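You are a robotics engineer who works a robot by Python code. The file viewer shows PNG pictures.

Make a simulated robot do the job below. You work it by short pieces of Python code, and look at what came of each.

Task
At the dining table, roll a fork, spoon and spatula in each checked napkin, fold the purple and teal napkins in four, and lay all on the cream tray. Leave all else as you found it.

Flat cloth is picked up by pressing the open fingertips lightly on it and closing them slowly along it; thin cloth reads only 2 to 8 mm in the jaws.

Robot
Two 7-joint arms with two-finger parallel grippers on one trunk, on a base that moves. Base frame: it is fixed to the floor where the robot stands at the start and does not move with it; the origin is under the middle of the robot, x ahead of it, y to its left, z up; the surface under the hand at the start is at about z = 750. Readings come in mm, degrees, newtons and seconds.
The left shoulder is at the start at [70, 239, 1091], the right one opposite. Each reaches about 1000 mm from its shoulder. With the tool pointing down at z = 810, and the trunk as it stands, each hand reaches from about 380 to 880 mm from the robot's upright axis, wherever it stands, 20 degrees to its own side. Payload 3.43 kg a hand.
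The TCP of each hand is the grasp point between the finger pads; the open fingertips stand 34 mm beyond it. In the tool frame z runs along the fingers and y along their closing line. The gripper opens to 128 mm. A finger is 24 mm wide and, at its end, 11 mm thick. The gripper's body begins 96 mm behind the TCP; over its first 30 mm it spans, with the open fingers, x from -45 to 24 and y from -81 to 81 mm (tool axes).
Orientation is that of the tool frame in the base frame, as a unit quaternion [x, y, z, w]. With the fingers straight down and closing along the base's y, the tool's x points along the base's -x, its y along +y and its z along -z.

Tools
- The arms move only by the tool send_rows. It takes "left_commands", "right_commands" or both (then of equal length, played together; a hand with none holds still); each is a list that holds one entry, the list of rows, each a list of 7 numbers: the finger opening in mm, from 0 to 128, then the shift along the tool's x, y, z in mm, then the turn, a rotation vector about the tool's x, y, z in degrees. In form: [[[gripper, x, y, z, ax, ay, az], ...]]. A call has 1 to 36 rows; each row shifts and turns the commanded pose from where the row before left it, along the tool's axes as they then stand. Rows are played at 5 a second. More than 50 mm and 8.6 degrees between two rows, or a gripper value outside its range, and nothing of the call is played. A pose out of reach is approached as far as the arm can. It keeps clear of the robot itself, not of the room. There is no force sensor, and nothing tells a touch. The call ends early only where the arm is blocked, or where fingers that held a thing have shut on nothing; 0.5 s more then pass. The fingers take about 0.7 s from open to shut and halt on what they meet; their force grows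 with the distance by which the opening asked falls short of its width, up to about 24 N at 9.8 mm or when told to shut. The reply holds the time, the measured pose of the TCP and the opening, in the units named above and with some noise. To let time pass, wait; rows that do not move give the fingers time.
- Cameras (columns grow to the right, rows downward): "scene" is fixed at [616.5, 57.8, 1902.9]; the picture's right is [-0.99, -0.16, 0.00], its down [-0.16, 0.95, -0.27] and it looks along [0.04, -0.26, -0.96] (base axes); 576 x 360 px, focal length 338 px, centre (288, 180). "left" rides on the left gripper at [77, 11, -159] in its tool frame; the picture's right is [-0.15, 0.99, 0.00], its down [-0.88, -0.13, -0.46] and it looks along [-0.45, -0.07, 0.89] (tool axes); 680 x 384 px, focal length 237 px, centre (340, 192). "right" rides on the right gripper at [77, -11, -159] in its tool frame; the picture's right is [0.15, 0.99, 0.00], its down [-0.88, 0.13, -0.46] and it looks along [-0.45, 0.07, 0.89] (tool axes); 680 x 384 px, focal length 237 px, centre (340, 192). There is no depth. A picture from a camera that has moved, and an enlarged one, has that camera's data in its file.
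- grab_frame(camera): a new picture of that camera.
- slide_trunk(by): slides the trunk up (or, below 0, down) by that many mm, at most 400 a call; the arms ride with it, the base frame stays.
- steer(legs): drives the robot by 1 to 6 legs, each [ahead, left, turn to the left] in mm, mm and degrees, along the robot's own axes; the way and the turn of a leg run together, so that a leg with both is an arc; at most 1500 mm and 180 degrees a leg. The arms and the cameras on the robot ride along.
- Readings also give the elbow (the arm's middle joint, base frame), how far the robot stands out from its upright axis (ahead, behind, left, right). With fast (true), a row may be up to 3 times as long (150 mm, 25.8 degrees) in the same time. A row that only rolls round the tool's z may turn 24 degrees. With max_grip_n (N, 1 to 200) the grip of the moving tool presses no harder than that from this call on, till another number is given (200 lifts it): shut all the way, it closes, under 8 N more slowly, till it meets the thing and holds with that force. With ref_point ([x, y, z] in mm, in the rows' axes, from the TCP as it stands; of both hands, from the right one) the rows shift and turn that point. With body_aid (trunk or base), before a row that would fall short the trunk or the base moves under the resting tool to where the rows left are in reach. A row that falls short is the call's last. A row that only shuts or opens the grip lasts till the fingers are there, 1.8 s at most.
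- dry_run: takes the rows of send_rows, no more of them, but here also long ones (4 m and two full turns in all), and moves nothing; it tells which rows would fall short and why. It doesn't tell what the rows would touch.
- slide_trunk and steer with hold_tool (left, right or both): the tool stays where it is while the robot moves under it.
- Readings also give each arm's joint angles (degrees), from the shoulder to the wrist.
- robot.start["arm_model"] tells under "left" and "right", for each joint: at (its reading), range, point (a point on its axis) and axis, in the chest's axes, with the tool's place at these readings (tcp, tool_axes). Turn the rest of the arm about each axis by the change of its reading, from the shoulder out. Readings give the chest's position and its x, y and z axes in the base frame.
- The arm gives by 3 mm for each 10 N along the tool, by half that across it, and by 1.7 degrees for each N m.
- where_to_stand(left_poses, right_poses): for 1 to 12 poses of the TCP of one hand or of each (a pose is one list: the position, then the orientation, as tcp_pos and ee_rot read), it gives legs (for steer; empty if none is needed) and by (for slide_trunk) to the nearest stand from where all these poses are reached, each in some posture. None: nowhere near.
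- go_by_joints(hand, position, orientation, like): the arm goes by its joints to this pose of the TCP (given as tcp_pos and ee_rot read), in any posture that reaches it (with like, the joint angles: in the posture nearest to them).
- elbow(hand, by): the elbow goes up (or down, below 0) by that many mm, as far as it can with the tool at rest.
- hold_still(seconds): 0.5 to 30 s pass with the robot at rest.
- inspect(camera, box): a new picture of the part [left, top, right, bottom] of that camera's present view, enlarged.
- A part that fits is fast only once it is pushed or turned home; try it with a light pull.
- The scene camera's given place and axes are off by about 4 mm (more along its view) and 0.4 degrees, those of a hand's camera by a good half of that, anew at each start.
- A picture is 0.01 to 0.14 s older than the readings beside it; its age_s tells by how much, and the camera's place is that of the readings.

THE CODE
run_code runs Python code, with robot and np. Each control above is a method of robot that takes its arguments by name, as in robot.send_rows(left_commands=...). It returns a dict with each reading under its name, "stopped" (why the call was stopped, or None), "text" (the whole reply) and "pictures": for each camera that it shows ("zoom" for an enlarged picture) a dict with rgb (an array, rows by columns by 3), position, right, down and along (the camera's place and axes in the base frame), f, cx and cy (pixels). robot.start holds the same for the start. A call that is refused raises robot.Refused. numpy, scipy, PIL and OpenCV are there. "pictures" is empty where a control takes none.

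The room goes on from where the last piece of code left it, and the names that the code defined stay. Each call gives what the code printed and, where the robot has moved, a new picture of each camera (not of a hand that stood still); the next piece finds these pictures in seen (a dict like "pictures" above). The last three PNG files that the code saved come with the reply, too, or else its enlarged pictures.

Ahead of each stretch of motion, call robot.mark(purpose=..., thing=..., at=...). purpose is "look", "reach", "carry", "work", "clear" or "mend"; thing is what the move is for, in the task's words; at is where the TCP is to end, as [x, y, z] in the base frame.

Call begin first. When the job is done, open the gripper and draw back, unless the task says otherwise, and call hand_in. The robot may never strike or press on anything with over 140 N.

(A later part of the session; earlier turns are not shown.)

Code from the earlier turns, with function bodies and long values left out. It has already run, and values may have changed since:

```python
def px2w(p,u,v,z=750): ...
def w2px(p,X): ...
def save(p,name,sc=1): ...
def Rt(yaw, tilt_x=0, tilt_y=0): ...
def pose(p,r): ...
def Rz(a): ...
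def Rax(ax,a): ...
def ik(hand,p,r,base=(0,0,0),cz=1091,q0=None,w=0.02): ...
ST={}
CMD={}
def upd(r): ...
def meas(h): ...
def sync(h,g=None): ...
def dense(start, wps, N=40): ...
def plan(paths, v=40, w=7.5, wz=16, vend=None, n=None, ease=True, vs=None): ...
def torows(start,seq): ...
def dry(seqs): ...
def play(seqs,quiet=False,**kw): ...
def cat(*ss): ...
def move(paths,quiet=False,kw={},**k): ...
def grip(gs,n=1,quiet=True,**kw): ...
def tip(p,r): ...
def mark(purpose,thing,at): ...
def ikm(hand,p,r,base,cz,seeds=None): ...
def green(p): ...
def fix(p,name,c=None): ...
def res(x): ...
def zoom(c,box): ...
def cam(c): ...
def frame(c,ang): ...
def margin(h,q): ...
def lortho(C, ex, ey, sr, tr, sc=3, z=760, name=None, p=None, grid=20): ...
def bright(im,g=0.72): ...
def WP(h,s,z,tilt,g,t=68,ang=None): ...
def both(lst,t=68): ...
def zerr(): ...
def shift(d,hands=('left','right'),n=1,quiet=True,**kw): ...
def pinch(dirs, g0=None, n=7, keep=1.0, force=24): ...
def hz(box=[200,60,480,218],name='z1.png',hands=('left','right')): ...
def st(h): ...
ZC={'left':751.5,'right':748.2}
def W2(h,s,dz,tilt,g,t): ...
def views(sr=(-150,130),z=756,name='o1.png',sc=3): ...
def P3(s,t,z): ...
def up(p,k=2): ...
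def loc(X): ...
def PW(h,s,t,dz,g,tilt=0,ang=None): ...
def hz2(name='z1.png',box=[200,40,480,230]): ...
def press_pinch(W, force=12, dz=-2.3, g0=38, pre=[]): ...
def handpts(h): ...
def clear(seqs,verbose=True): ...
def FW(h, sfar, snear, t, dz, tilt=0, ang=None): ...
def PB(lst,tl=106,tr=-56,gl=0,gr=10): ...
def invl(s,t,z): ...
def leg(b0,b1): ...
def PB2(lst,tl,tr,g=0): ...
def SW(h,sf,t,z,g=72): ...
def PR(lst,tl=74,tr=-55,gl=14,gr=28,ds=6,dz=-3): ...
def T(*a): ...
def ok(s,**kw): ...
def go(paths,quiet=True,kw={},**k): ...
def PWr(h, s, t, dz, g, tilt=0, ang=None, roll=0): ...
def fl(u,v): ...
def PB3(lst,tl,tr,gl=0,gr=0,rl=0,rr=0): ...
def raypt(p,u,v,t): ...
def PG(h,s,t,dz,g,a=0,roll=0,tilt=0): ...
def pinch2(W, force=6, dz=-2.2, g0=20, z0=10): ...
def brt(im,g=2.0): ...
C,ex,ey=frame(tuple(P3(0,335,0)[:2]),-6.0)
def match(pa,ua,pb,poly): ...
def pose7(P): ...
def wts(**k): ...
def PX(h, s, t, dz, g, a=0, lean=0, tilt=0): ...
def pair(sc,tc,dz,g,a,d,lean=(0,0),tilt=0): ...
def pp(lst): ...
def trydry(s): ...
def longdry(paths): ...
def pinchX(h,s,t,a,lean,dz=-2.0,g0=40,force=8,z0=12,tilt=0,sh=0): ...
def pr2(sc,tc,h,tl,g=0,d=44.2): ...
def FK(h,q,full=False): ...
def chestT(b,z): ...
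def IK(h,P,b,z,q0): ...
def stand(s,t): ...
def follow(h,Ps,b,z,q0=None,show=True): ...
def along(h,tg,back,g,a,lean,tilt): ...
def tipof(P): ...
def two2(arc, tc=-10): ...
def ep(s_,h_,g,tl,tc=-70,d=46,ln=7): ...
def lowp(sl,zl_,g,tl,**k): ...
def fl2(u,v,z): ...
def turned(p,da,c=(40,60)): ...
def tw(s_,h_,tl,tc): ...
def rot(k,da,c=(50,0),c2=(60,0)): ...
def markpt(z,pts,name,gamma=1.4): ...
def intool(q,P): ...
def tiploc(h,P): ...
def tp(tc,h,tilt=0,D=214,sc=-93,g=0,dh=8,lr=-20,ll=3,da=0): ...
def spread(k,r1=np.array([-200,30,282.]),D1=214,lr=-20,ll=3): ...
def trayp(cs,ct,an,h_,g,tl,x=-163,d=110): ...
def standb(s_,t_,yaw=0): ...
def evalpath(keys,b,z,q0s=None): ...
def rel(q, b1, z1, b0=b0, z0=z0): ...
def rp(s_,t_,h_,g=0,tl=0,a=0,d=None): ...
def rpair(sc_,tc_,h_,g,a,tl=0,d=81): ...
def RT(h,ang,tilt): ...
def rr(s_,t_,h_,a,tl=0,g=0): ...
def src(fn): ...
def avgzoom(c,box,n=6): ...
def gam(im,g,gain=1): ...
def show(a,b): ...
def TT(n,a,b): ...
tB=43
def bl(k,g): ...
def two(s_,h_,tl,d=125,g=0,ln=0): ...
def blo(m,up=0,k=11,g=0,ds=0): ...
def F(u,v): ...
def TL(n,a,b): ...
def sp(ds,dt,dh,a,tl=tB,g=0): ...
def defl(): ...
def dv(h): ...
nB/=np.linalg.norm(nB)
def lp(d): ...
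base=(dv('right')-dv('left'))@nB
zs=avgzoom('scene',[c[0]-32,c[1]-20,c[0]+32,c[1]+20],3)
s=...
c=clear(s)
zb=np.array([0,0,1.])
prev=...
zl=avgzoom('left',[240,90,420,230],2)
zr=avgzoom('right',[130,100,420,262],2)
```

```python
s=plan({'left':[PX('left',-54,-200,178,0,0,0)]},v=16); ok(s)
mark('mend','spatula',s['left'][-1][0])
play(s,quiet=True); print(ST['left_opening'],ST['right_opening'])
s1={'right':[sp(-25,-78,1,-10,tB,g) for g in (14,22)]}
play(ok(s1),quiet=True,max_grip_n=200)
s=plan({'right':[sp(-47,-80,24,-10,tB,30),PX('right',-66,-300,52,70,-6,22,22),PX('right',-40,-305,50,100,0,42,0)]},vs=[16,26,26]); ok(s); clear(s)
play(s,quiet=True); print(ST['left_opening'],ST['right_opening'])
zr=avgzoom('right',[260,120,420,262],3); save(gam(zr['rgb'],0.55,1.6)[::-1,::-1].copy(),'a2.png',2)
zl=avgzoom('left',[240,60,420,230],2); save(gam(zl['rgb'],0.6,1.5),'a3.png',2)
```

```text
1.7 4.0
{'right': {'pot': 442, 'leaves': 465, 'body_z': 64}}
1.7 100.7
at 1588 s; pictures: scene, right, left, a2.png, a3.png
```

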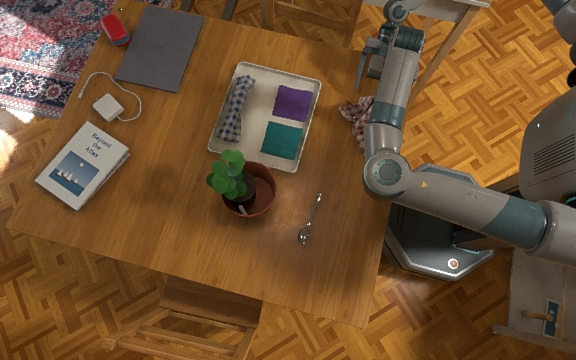

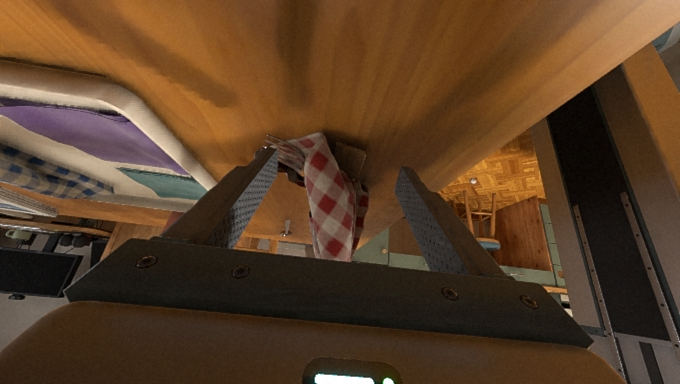

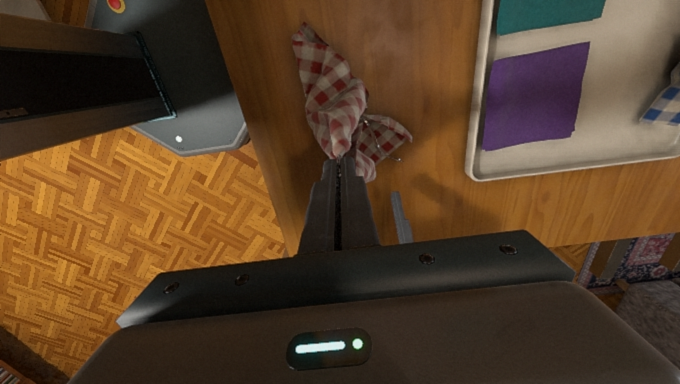

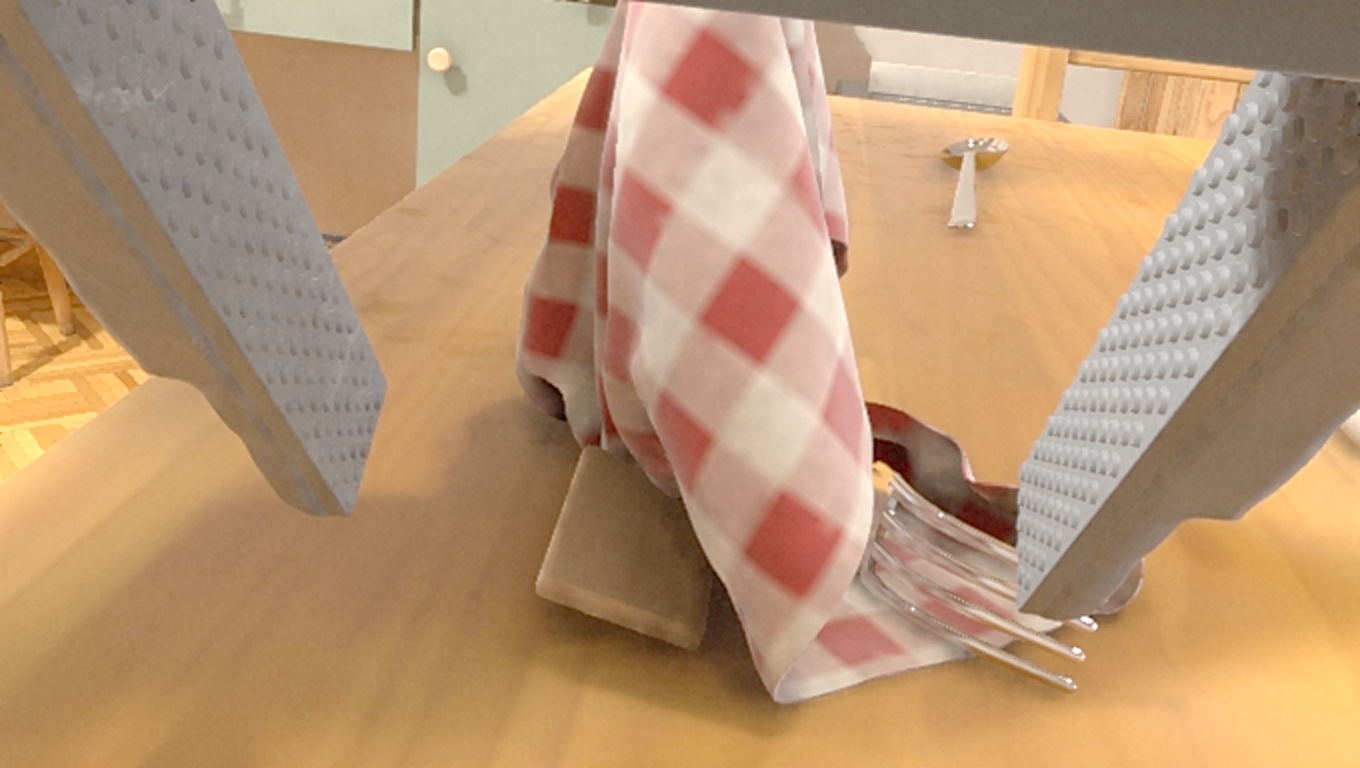

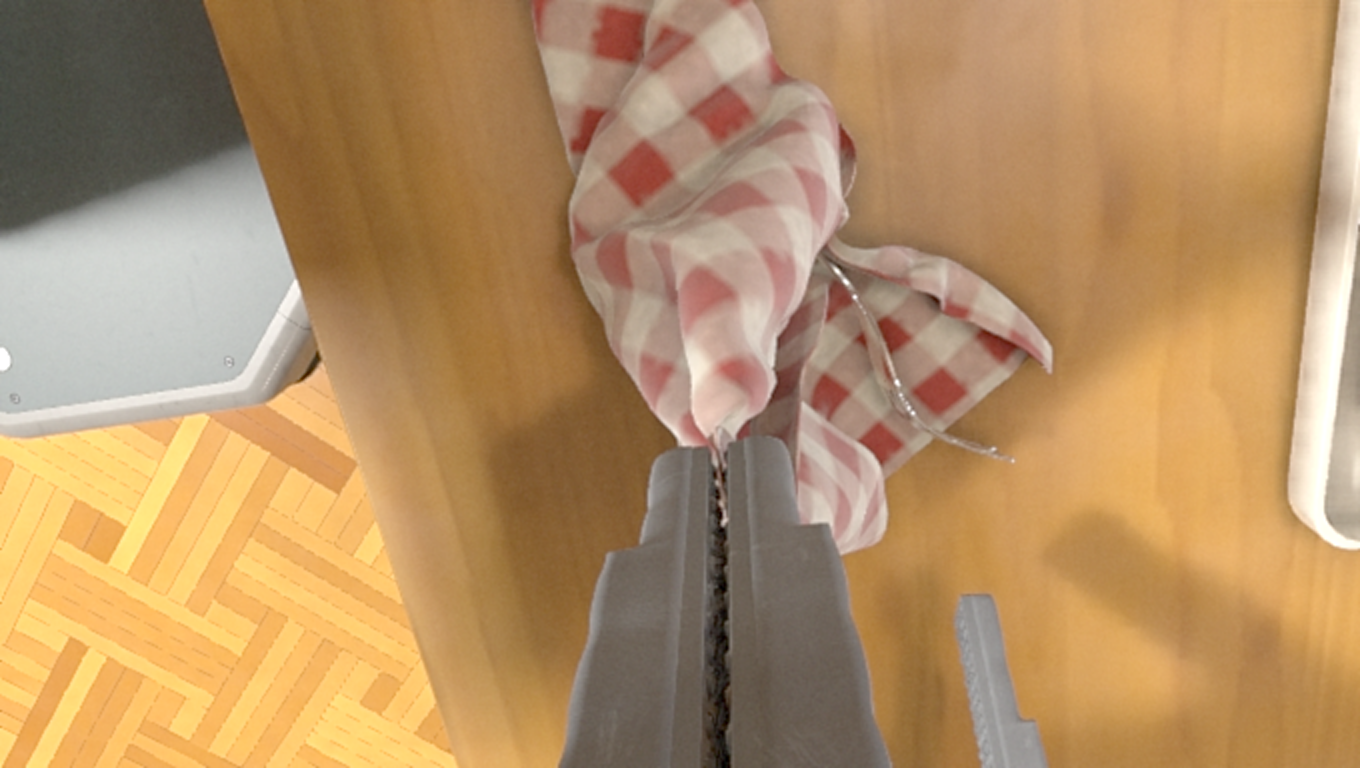

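```python
s=plan({'left':[PX('left',-92,-172,158,0,0,0,6),PX('left',-142,-135,98,0,0,0,16),PX('left',-172,-112,36,0,0,0,24),PX('left',-178,-108,14,0,0,0,26)]},vs=[20,22,20,12]); ok(s); clear(s)
mark('mend','red checked napkin',s['left'][-1][0])
play(s,quiet=True); print(ST['left_opening'],ST['right_opening']); defl()
zr=avgzoom('right',[240,110,460,262],2); save(gam(zr['rgb'],0.55,1.6)[::-1,::-1].copy(),'a2.png',2)
lortho(C,ex,ey,(-210,130),(-330,30),sc=2.8,z=760,name='a1.png')
```

```text
{'left': {'pot': 376, 'leaves': 363, 'body_z': 96}}
1.7 100.7
left defl s,t,z [-0.3 -1.4  0.2] rot [0.13 0.05 0.04]
right defl s,t,z [-0.1 -1.4  0. ] rot [-0.1   0.06  0.2 ]
at 1591 s; pictures: scene, left, a2.png, a1.png
```

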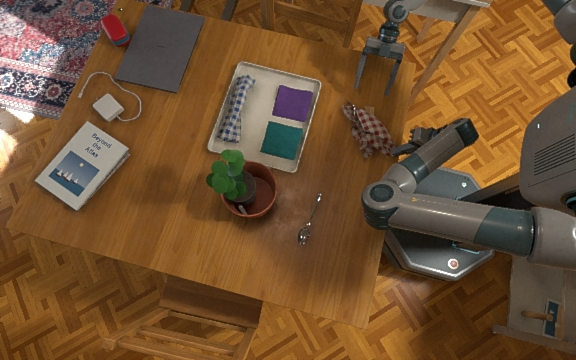

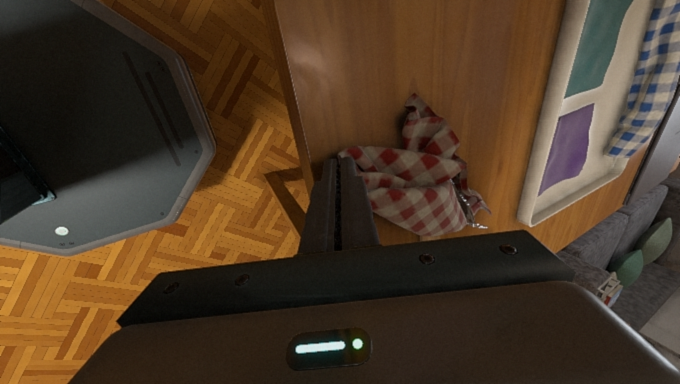

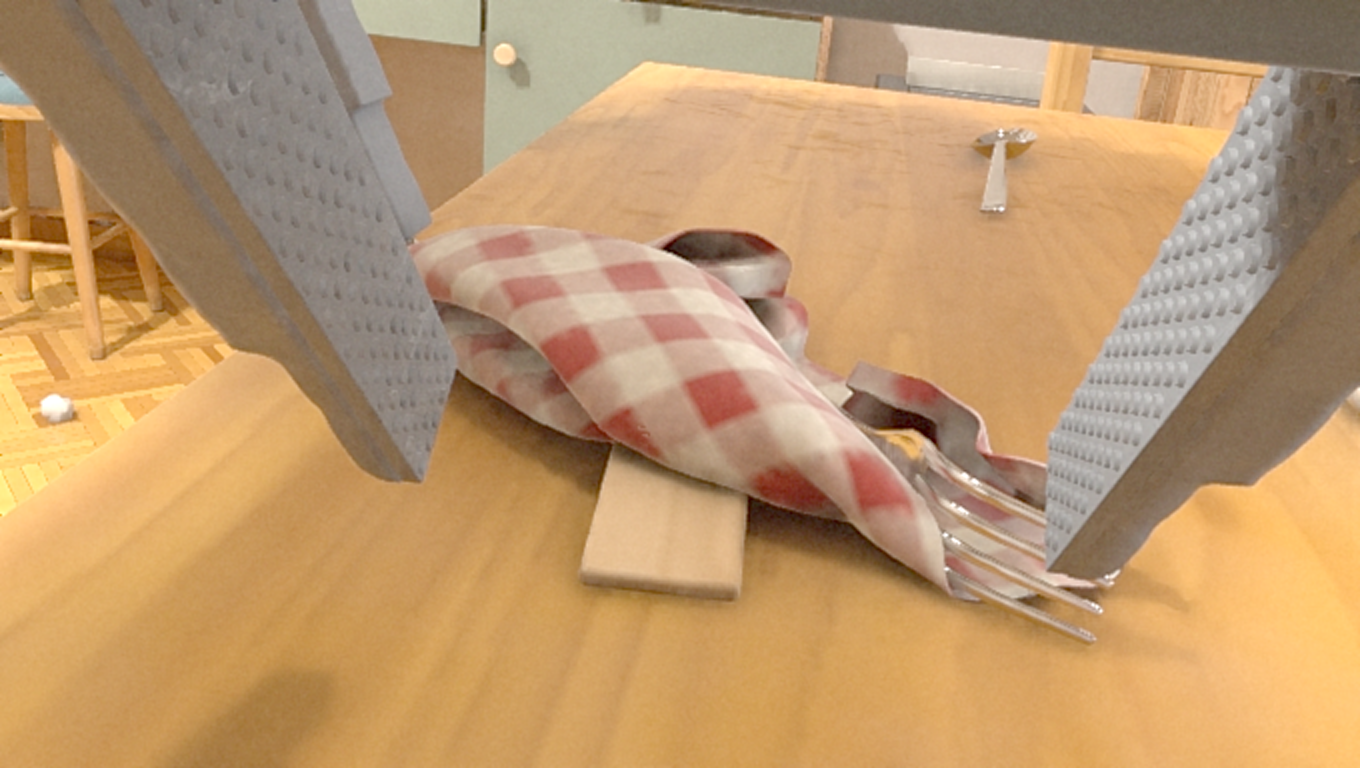

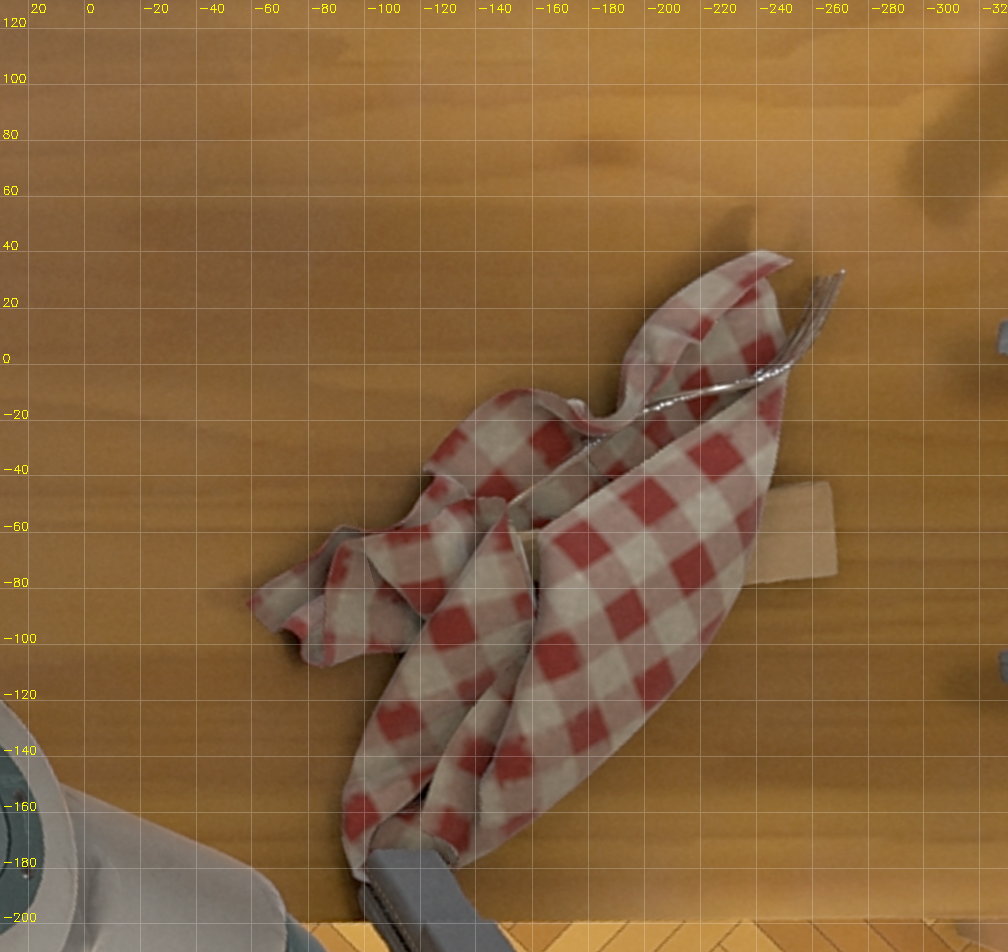

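```python
s=plan({'right':[PX('right',-20,-272,66,56,6,20,0),PX('right',-7,-238,56,30,14,2,-4)]},vs=[30,22]); ok(s); clear(s)
mark('mend','fork',s['right'][-1][0])
c=w2px(cam('scene'),P3(-15,-215,765))
zs=avgzoom('scene',[c[0]-28,c[1]-17.5,c[0]+28,c[1]+17.5],4); save(gam(zs['rgb'],0.7,1.5),'a1.png',2)
play(s,quiet=True); print(ST['left_opening'],ST['right_opening'])
zr=avgzoom('right',[270,90,420,250],4); save(gam(zr['rgb'],0.55,1.6),'a2.png',2)
```

```text
{'right': {'pot': 331, 'leaves': 348, 'body_z': 128}}
1.7 30.0
at 1593 s; pictures: scene, right, a1.png, a2.png
```

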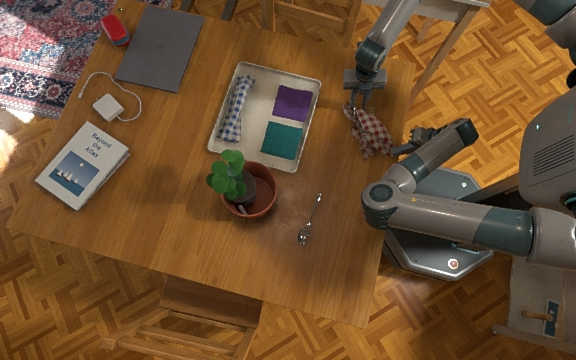

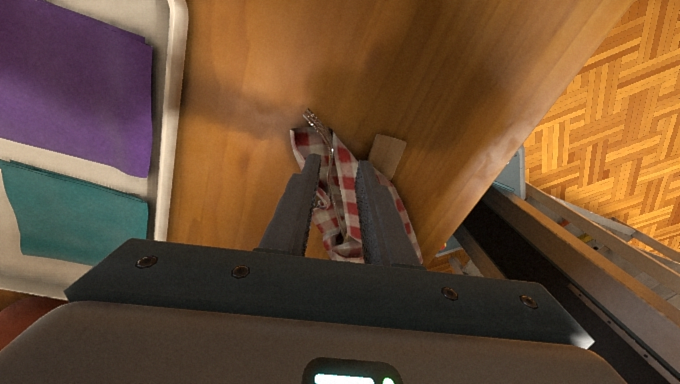

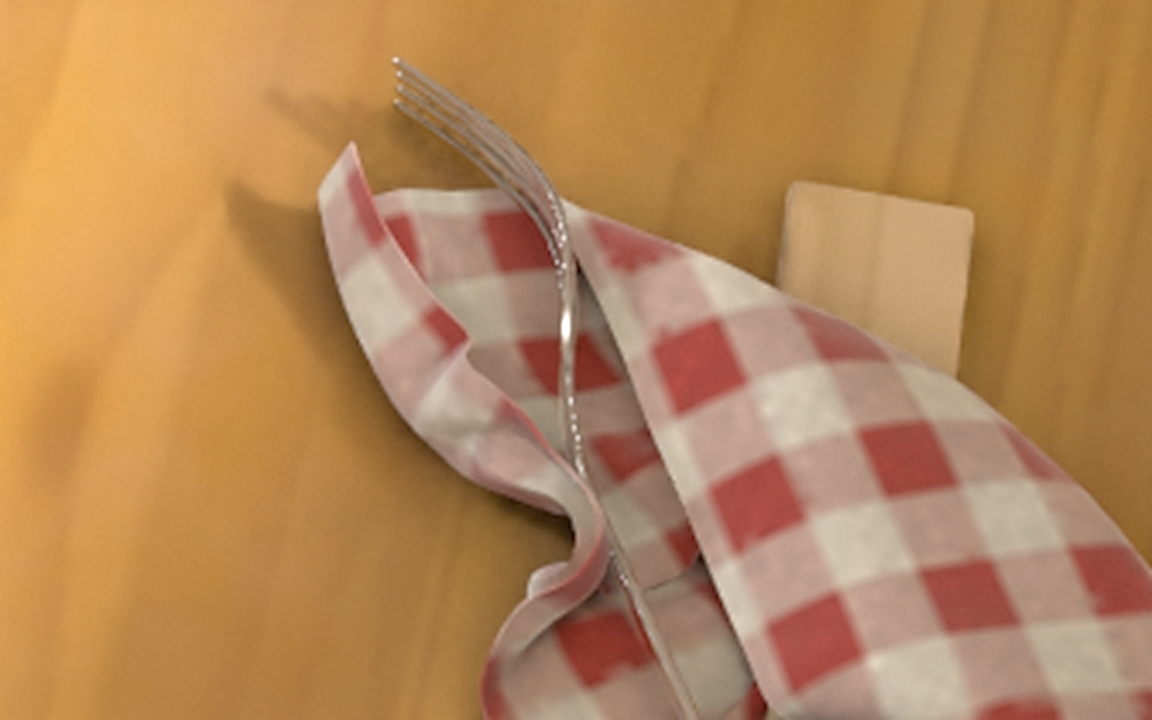

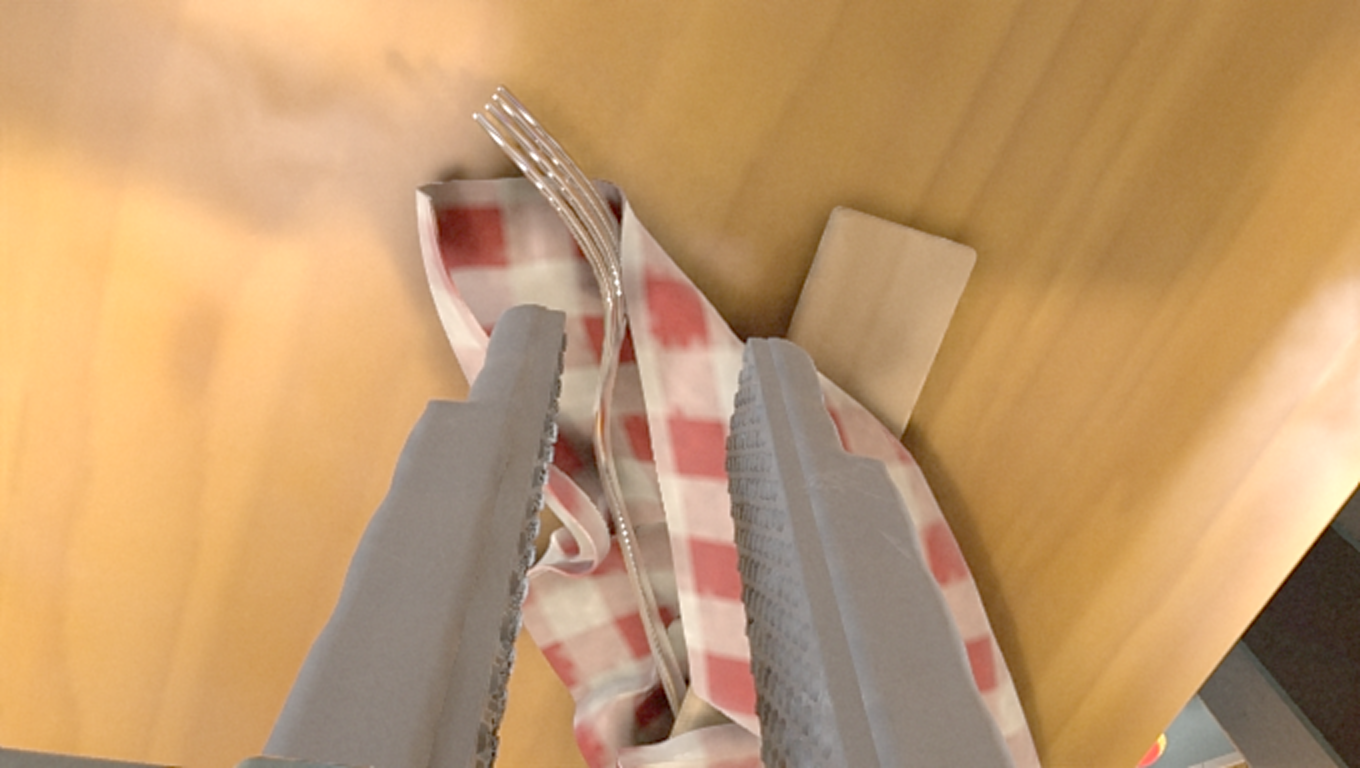

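```python
def TT(n,a,b): 
    print(n,end=' '); return T((zs,a[0]/2,a[1]/2),(zr,b[0]/2,b[1]/2))
a_=TT('top tine tip',(396,60),(476,117)); TT('low tine tip',(397,104),(500,88)); TT('corner',(352,143),(418,190)); TT('blade c1',(793,183),(838,207)); TT('blade c2',(972,211),(976,252))
for n,(u,v) in dict(t1=(540,187),t2=(590,258),t3=(610,310),neck=(603,440)).items(): print(n,loc(px2w(zr,u/2,v/2,750+a_[2]-1)))
```

```text
top tine tip [  34.9 -264.8   21.1] [1.4 1.4]
low tine tip [  32.2 -267.6    1.4] [1.6 1.6]
corner [  39.9 -247.3   19.6] [2.5 2.5]
blade c1 [ -42.1 -271.     0.4] [1.1 1.1]
blade c2 [ -75.  -273.5    1.2] [1. 1.]
t1 [  21.  -256.7   20.1]
t2 [   7.1 -247.    20.1]
t3 [  -0.6 -238.2   20.1]
neck [  -9.9 -210.    20.1]
at 1593 s; pictures: none, as the robot has not moved
```

```python
gF=np.array([18.2,-255.0]); aF=57
s=plan({'right':[PX('right',10,-250,46,18,42,0,0),PX('right',*gF,28,14,aF),PX('right',*gF,7,14,aF)]},vs=[20,14,8],wz=20); ok(s)
mark('mend','fork',s['right'][-1][0])
play(s,quiet=True); print(zerr())
play({'right':[PX('right',*gF,7,0,aF)]},quiet=True,max_grip_n=18); print(ST['right_opening'])
assert ST['right_opening']>1
s=plan({'right':[PX('right',gF[0]+4,gF[1]-6,13,0,aF),PX('right',gF[0]+30,gF[1]-45,16,0,aF),PX('right',gF[0]+55,gF[1]-88,22,0,aF+3)]},vs=[6,11,14]); ok(s)
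play(s,quiet=True); print(ST['left_opening'],ST['right_opening']); defl()
lortho(C,ex,ey,(-210,130),(-400,-20),sc=2.8,z=760,name='a1.png')
zr=avgzoom('right',[230,110,450,262],2); save(gam(zr['rgb'],0.55,1.6),'a2.png',2)
```

```text
{'left': (np.float64(762.4), np.float64(0.3)), 'right': (np.float64(755.2), np.float64(0.0))}
2.0
1.7 2.0
left defl s,t,z [-0.3 -1.2  0.1] rot [0.11 0.07 0.12]
right defl s,t,z [-0.1 -1.7  0.2] rot [ 0.11 -0.04 -0.22]
at 1600 s; pictures: scene, right, a1.png, a2.png
```

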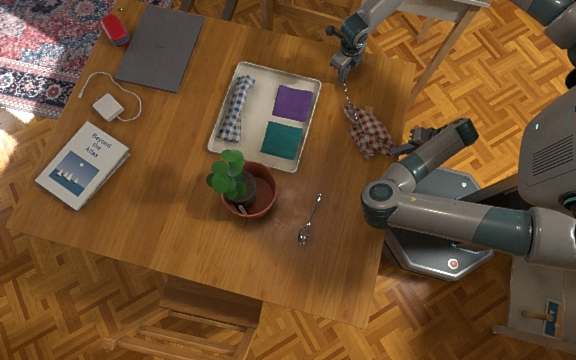

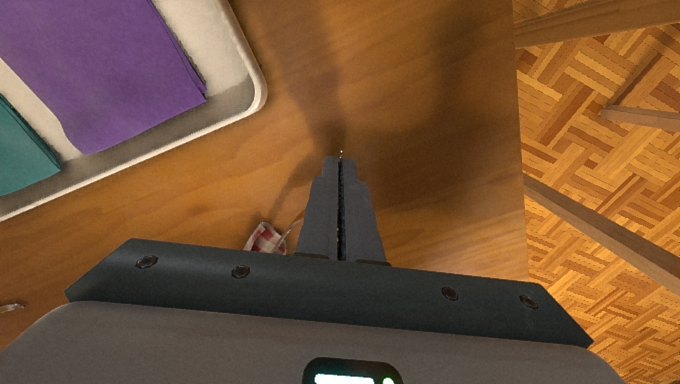

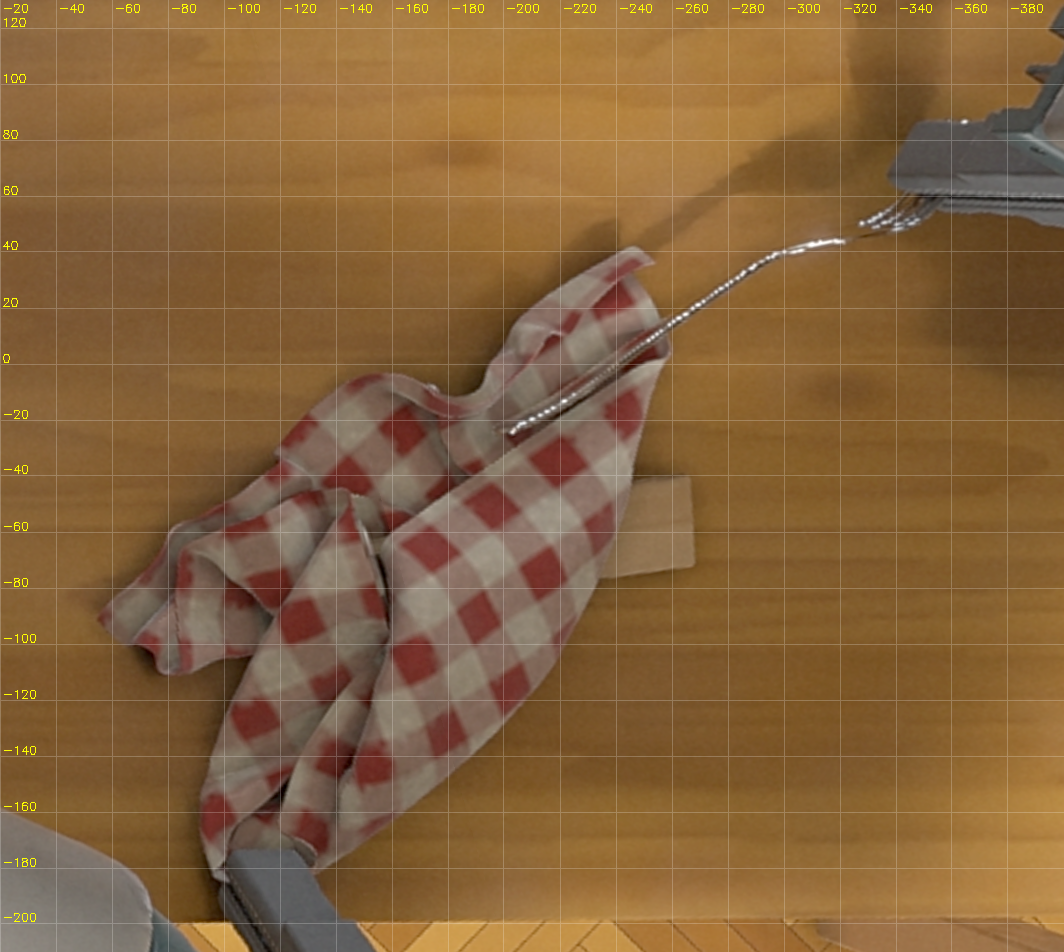

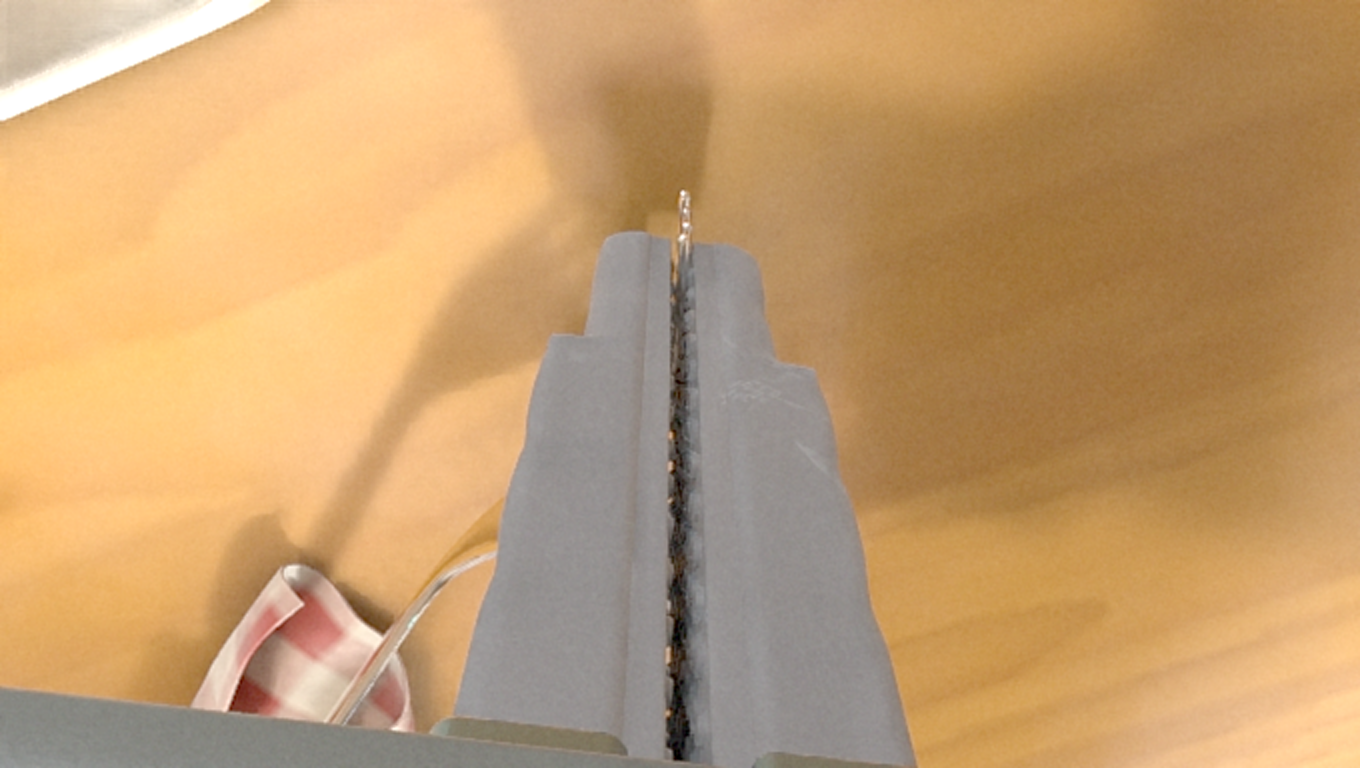

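```python
def L2W(v): return v[0]*ex+v[1]*ey+np.array([0,0,v[2]])
P0=CMD['right']; tip0=tipof(P0)
uf=np.array([-96,150,0.]); uf/=np.linalg.norm(uf)
def fk(s_,t_,h_,yaw,roll,g=0):
    Rr=Rz(yaw)*Rax(L2W(uf),roll)*P0[1]
    return (tip(P3(s_,t_,ZC['right']+h_),Rr),Rr,g)
def lowest(P,g):
    pts=np.array([[x,y,34] for x in(-12,12) for y in(-g/2-11,g/2+11)]); return (P[0]+P[1].apply(pts))[:,2].min()-ZC['right']
FP=[P0[1].inv().apply(tip0+L2W(v)-P0[0]) for v in ([-96,150,0],[-96,150,12],[16,-9,-6],[-20,18,-7],[-33,55,3])]
q=fk(92,-362,12,35,-45); print(lowest(q,2),lowest(q,12),[loc(q[0]+q[1].apply(p)) for p in FP])
s=plan({'right':[fk(80,-352,42,10,-12),fk(90,-360,34,28,-34),fk(92,-362,18,35,-45),fk(92,-362,12.5,35,-45)]},vs=[16,16,12,6],wz=10); ok(s); clear(s)
```

```text
0.5629312606691883 -2.5765164120969075 [array([ -72.7, -294.2,   10.2]), array([ -75.9, -302. ,   18.7]), array([ 110.9, -358.6,   12.1]), array([ 6.800e+01, -3.522e+02,  2.000e-01]), array([  32.4, -338.3,   13.6])]
right hand would fall short: row 8, 9 (row 8: joint 7 at its end (1 is at the shoulder); short by 4.0 mm and 2.0 degrees; another posture of the arm reaches the last pose; with body_aid the robot looks for a place from which the rows are in reach)
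Traceback (most recent call last):
  File "code509", line 11, in <module>
    s=plan({'right':[fk(80,-352,42,10,-12),fk(90,-360,34,28,-34),fk(92,-362,18,35,-45),fk(92,-362,12.5,35,-45)]},vs=[16,16,12,6],wz=10); ok(s); clear(s)
                                                                                                                                         ~~^^^
  File "code149", line 5, in ok
    if 'short' in t or 'every row is in reach' not in t: print(t); raise RuntimeError('not in reach')
                                                                   ^^^^^^^^^^^^^^^^^^^^^^^^^^^^^^^^^^
RuntimeError: not in reach
at 1600 s; pictures: scene
```

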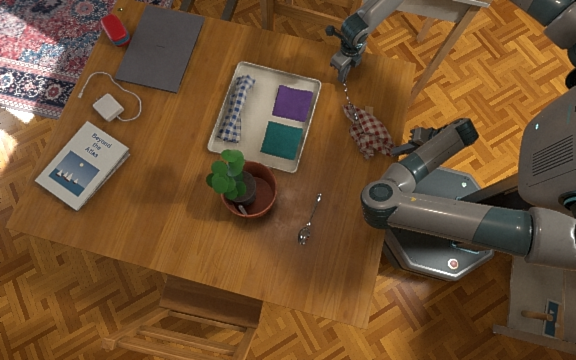

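```python
pr=cam('right'); print('edge',loc(px2w(pr,517,60,750)),loc(px2w(pr,524,200,750)))
q=fk(95,-368,14,31,-35); print(lowest(q,2),lowest(q,12),[loc(q[0]+q[1].apply(p)) for p in FP])
s=plan({'right':[fk(82,-355,42,9,-10),fk(93,-366,34,25,-27),fk(95,-368,20,31,-35),fk(95,-368,14,31,-35)]},vs=[16,16,12,6],wz=10); ok(s); clear(s)
mark('mend','fork',s['right'][-1][0])
play(s,quiet=True); print(zerr())
play({'right':[fk(95,-368,15,31,-35,9),fk(95,-368,17,31,-35,14)]},quiet=True,max_grip_n=200)
q=fk(95,-368,17,31,-35,14); q2=(q[0]+q[1].apply([0,0,-35]),q[1],20)
s=plan({'right':[q2,PX('right',20,-290,85,26,45,0,0),PX('right',-72,-182,62,28,10,0,0)]},vs=[18,40,32],wz=20); ok(s); clear(s)
mark('mend','red checked napkin',s['right'][-1][0])
play(s,quiet=True); print(ST['left_opening'],ST['right_opening'])
lortho(C,ex,ey,(-210,130),(-420,-20),sc=2.8,z=760,name='a1.png')
zr=avgzoom('right',[250,100,450,262],3); save(gam(zr['rgb'],0.55,1.6),'a2.png',2)
```

```text
edge [ 100.3 -502.5    0. ] [ -32.5 -502.5    0. ]
4.72271217820969 2.1761191371499535 [array([ -64.5, -288.9,   12.2]), array([ -67.6, -295. ,   22. ]), array([ 114.2, -365.8,   12.2]), array([  70.9, -358.1,    2.4]), array([  37.5, -339.7,   15.7])]
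{'right': {'pot': 386, 'leaves': 404, 'body_z': 69}}
{'left': (np.float64(762.3), np.float64(0.2)), 'right': (np.float64(756.1), np.float64(0.0))}
{'right': {'pot': 328, 'leaves': 352, 'body_z': 80}}
1.7 29.0
at 1607 s; pictures: scene, right, a1.png, a2.png
```

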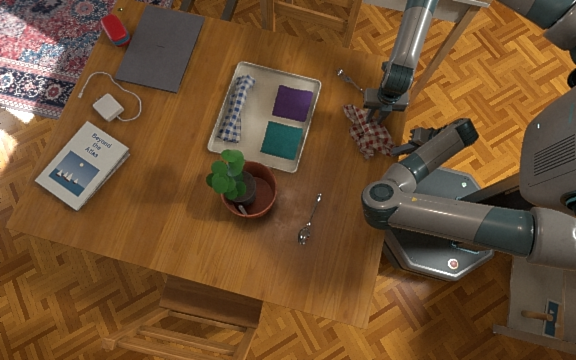

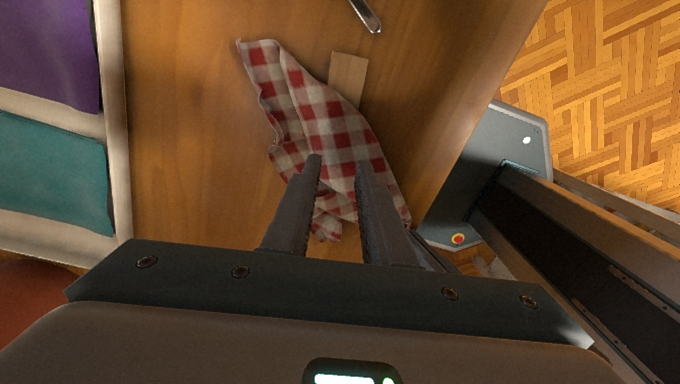

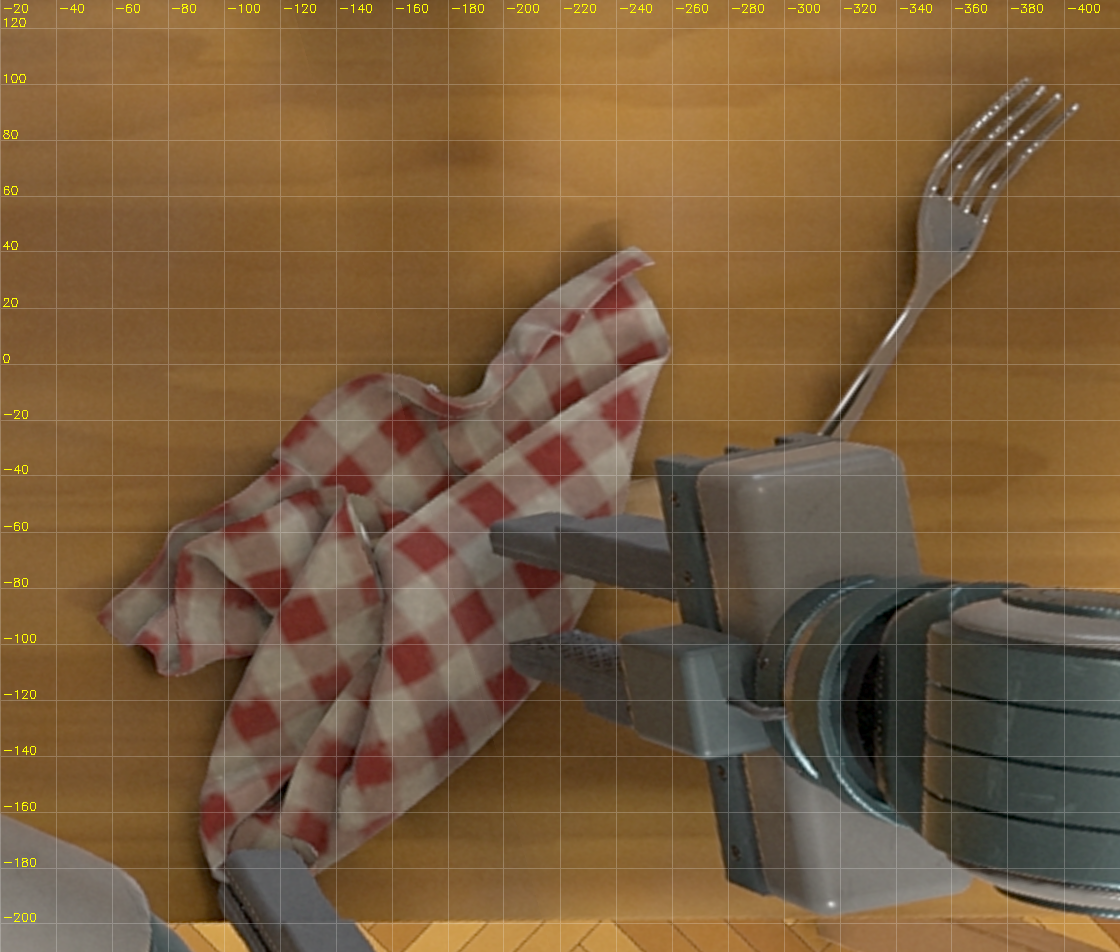

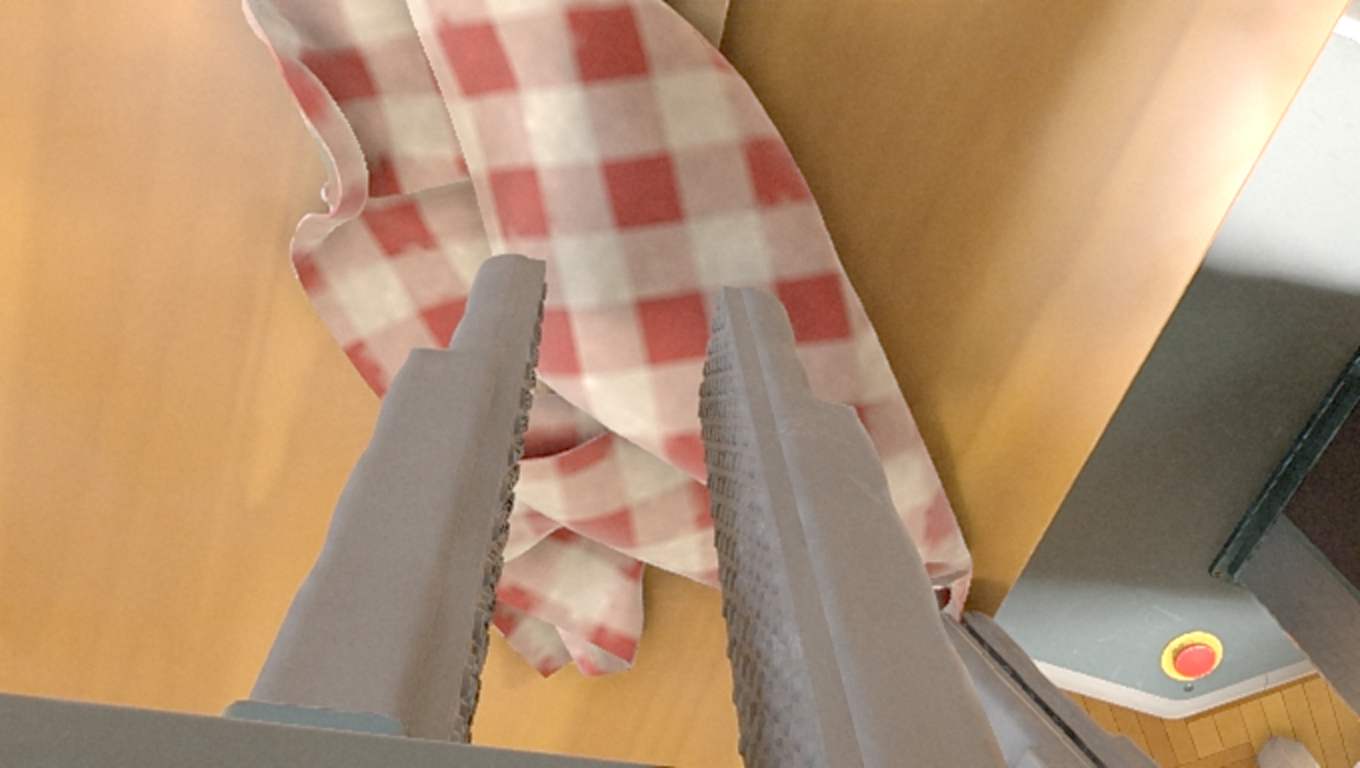

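```python
c=w2px(cam('scene'),P3(-75,-95,760))
zs=avgzoom('scene',[c[0]-28,c[1]-17.5,c[0]+28,c[1]+17.5],4); save(gam(zs['rgb'],0.7,1.5),'a1.png',2)
play({'left':[PX('left',-178,-108,14,g,0,0,26) for g in (14,24)]},quiet=True,max_grip_n=200)
s=plan({'left':[PX('left',-190,-100,44,28,0,0,22),PX('left',-130,-66,66,40,15,4,8),PX('left',-82,-52,54,44,30,6,0)],'right':[PX('right',-50,-200,66,30,16,0,0),PX('right',0,-228,64,32,28,0,0),PX('right',30,-240,52,32,36,2,0)]},vs=[20,30,22]); ok(s); clear(s)
mark('mend','red checked napkin',s['left'][-1][0])
play(s,quiet=True); print(ST['left_opening'],ST['right_opening'])
zr=avgzoom('right',[280,100,410,220],4); save(gam(zr['rgb'],0.55,1.6),'a2.png',2)
zl=avgzoom('left',[270,110,420,250],4); save(gam(zl['rgb'],0.55,1.6),'a3.png',2)
```

```text
{'left': {'pot': 249, 'leaves': 298, 'body_z': 107}, 'right': {'pot': 309, 'leaves': 328, 'body_z': 179}}
43.9 32.0
at 1611 s; pictures: scene, right, left, a1.png, a2.png, a3.png
```

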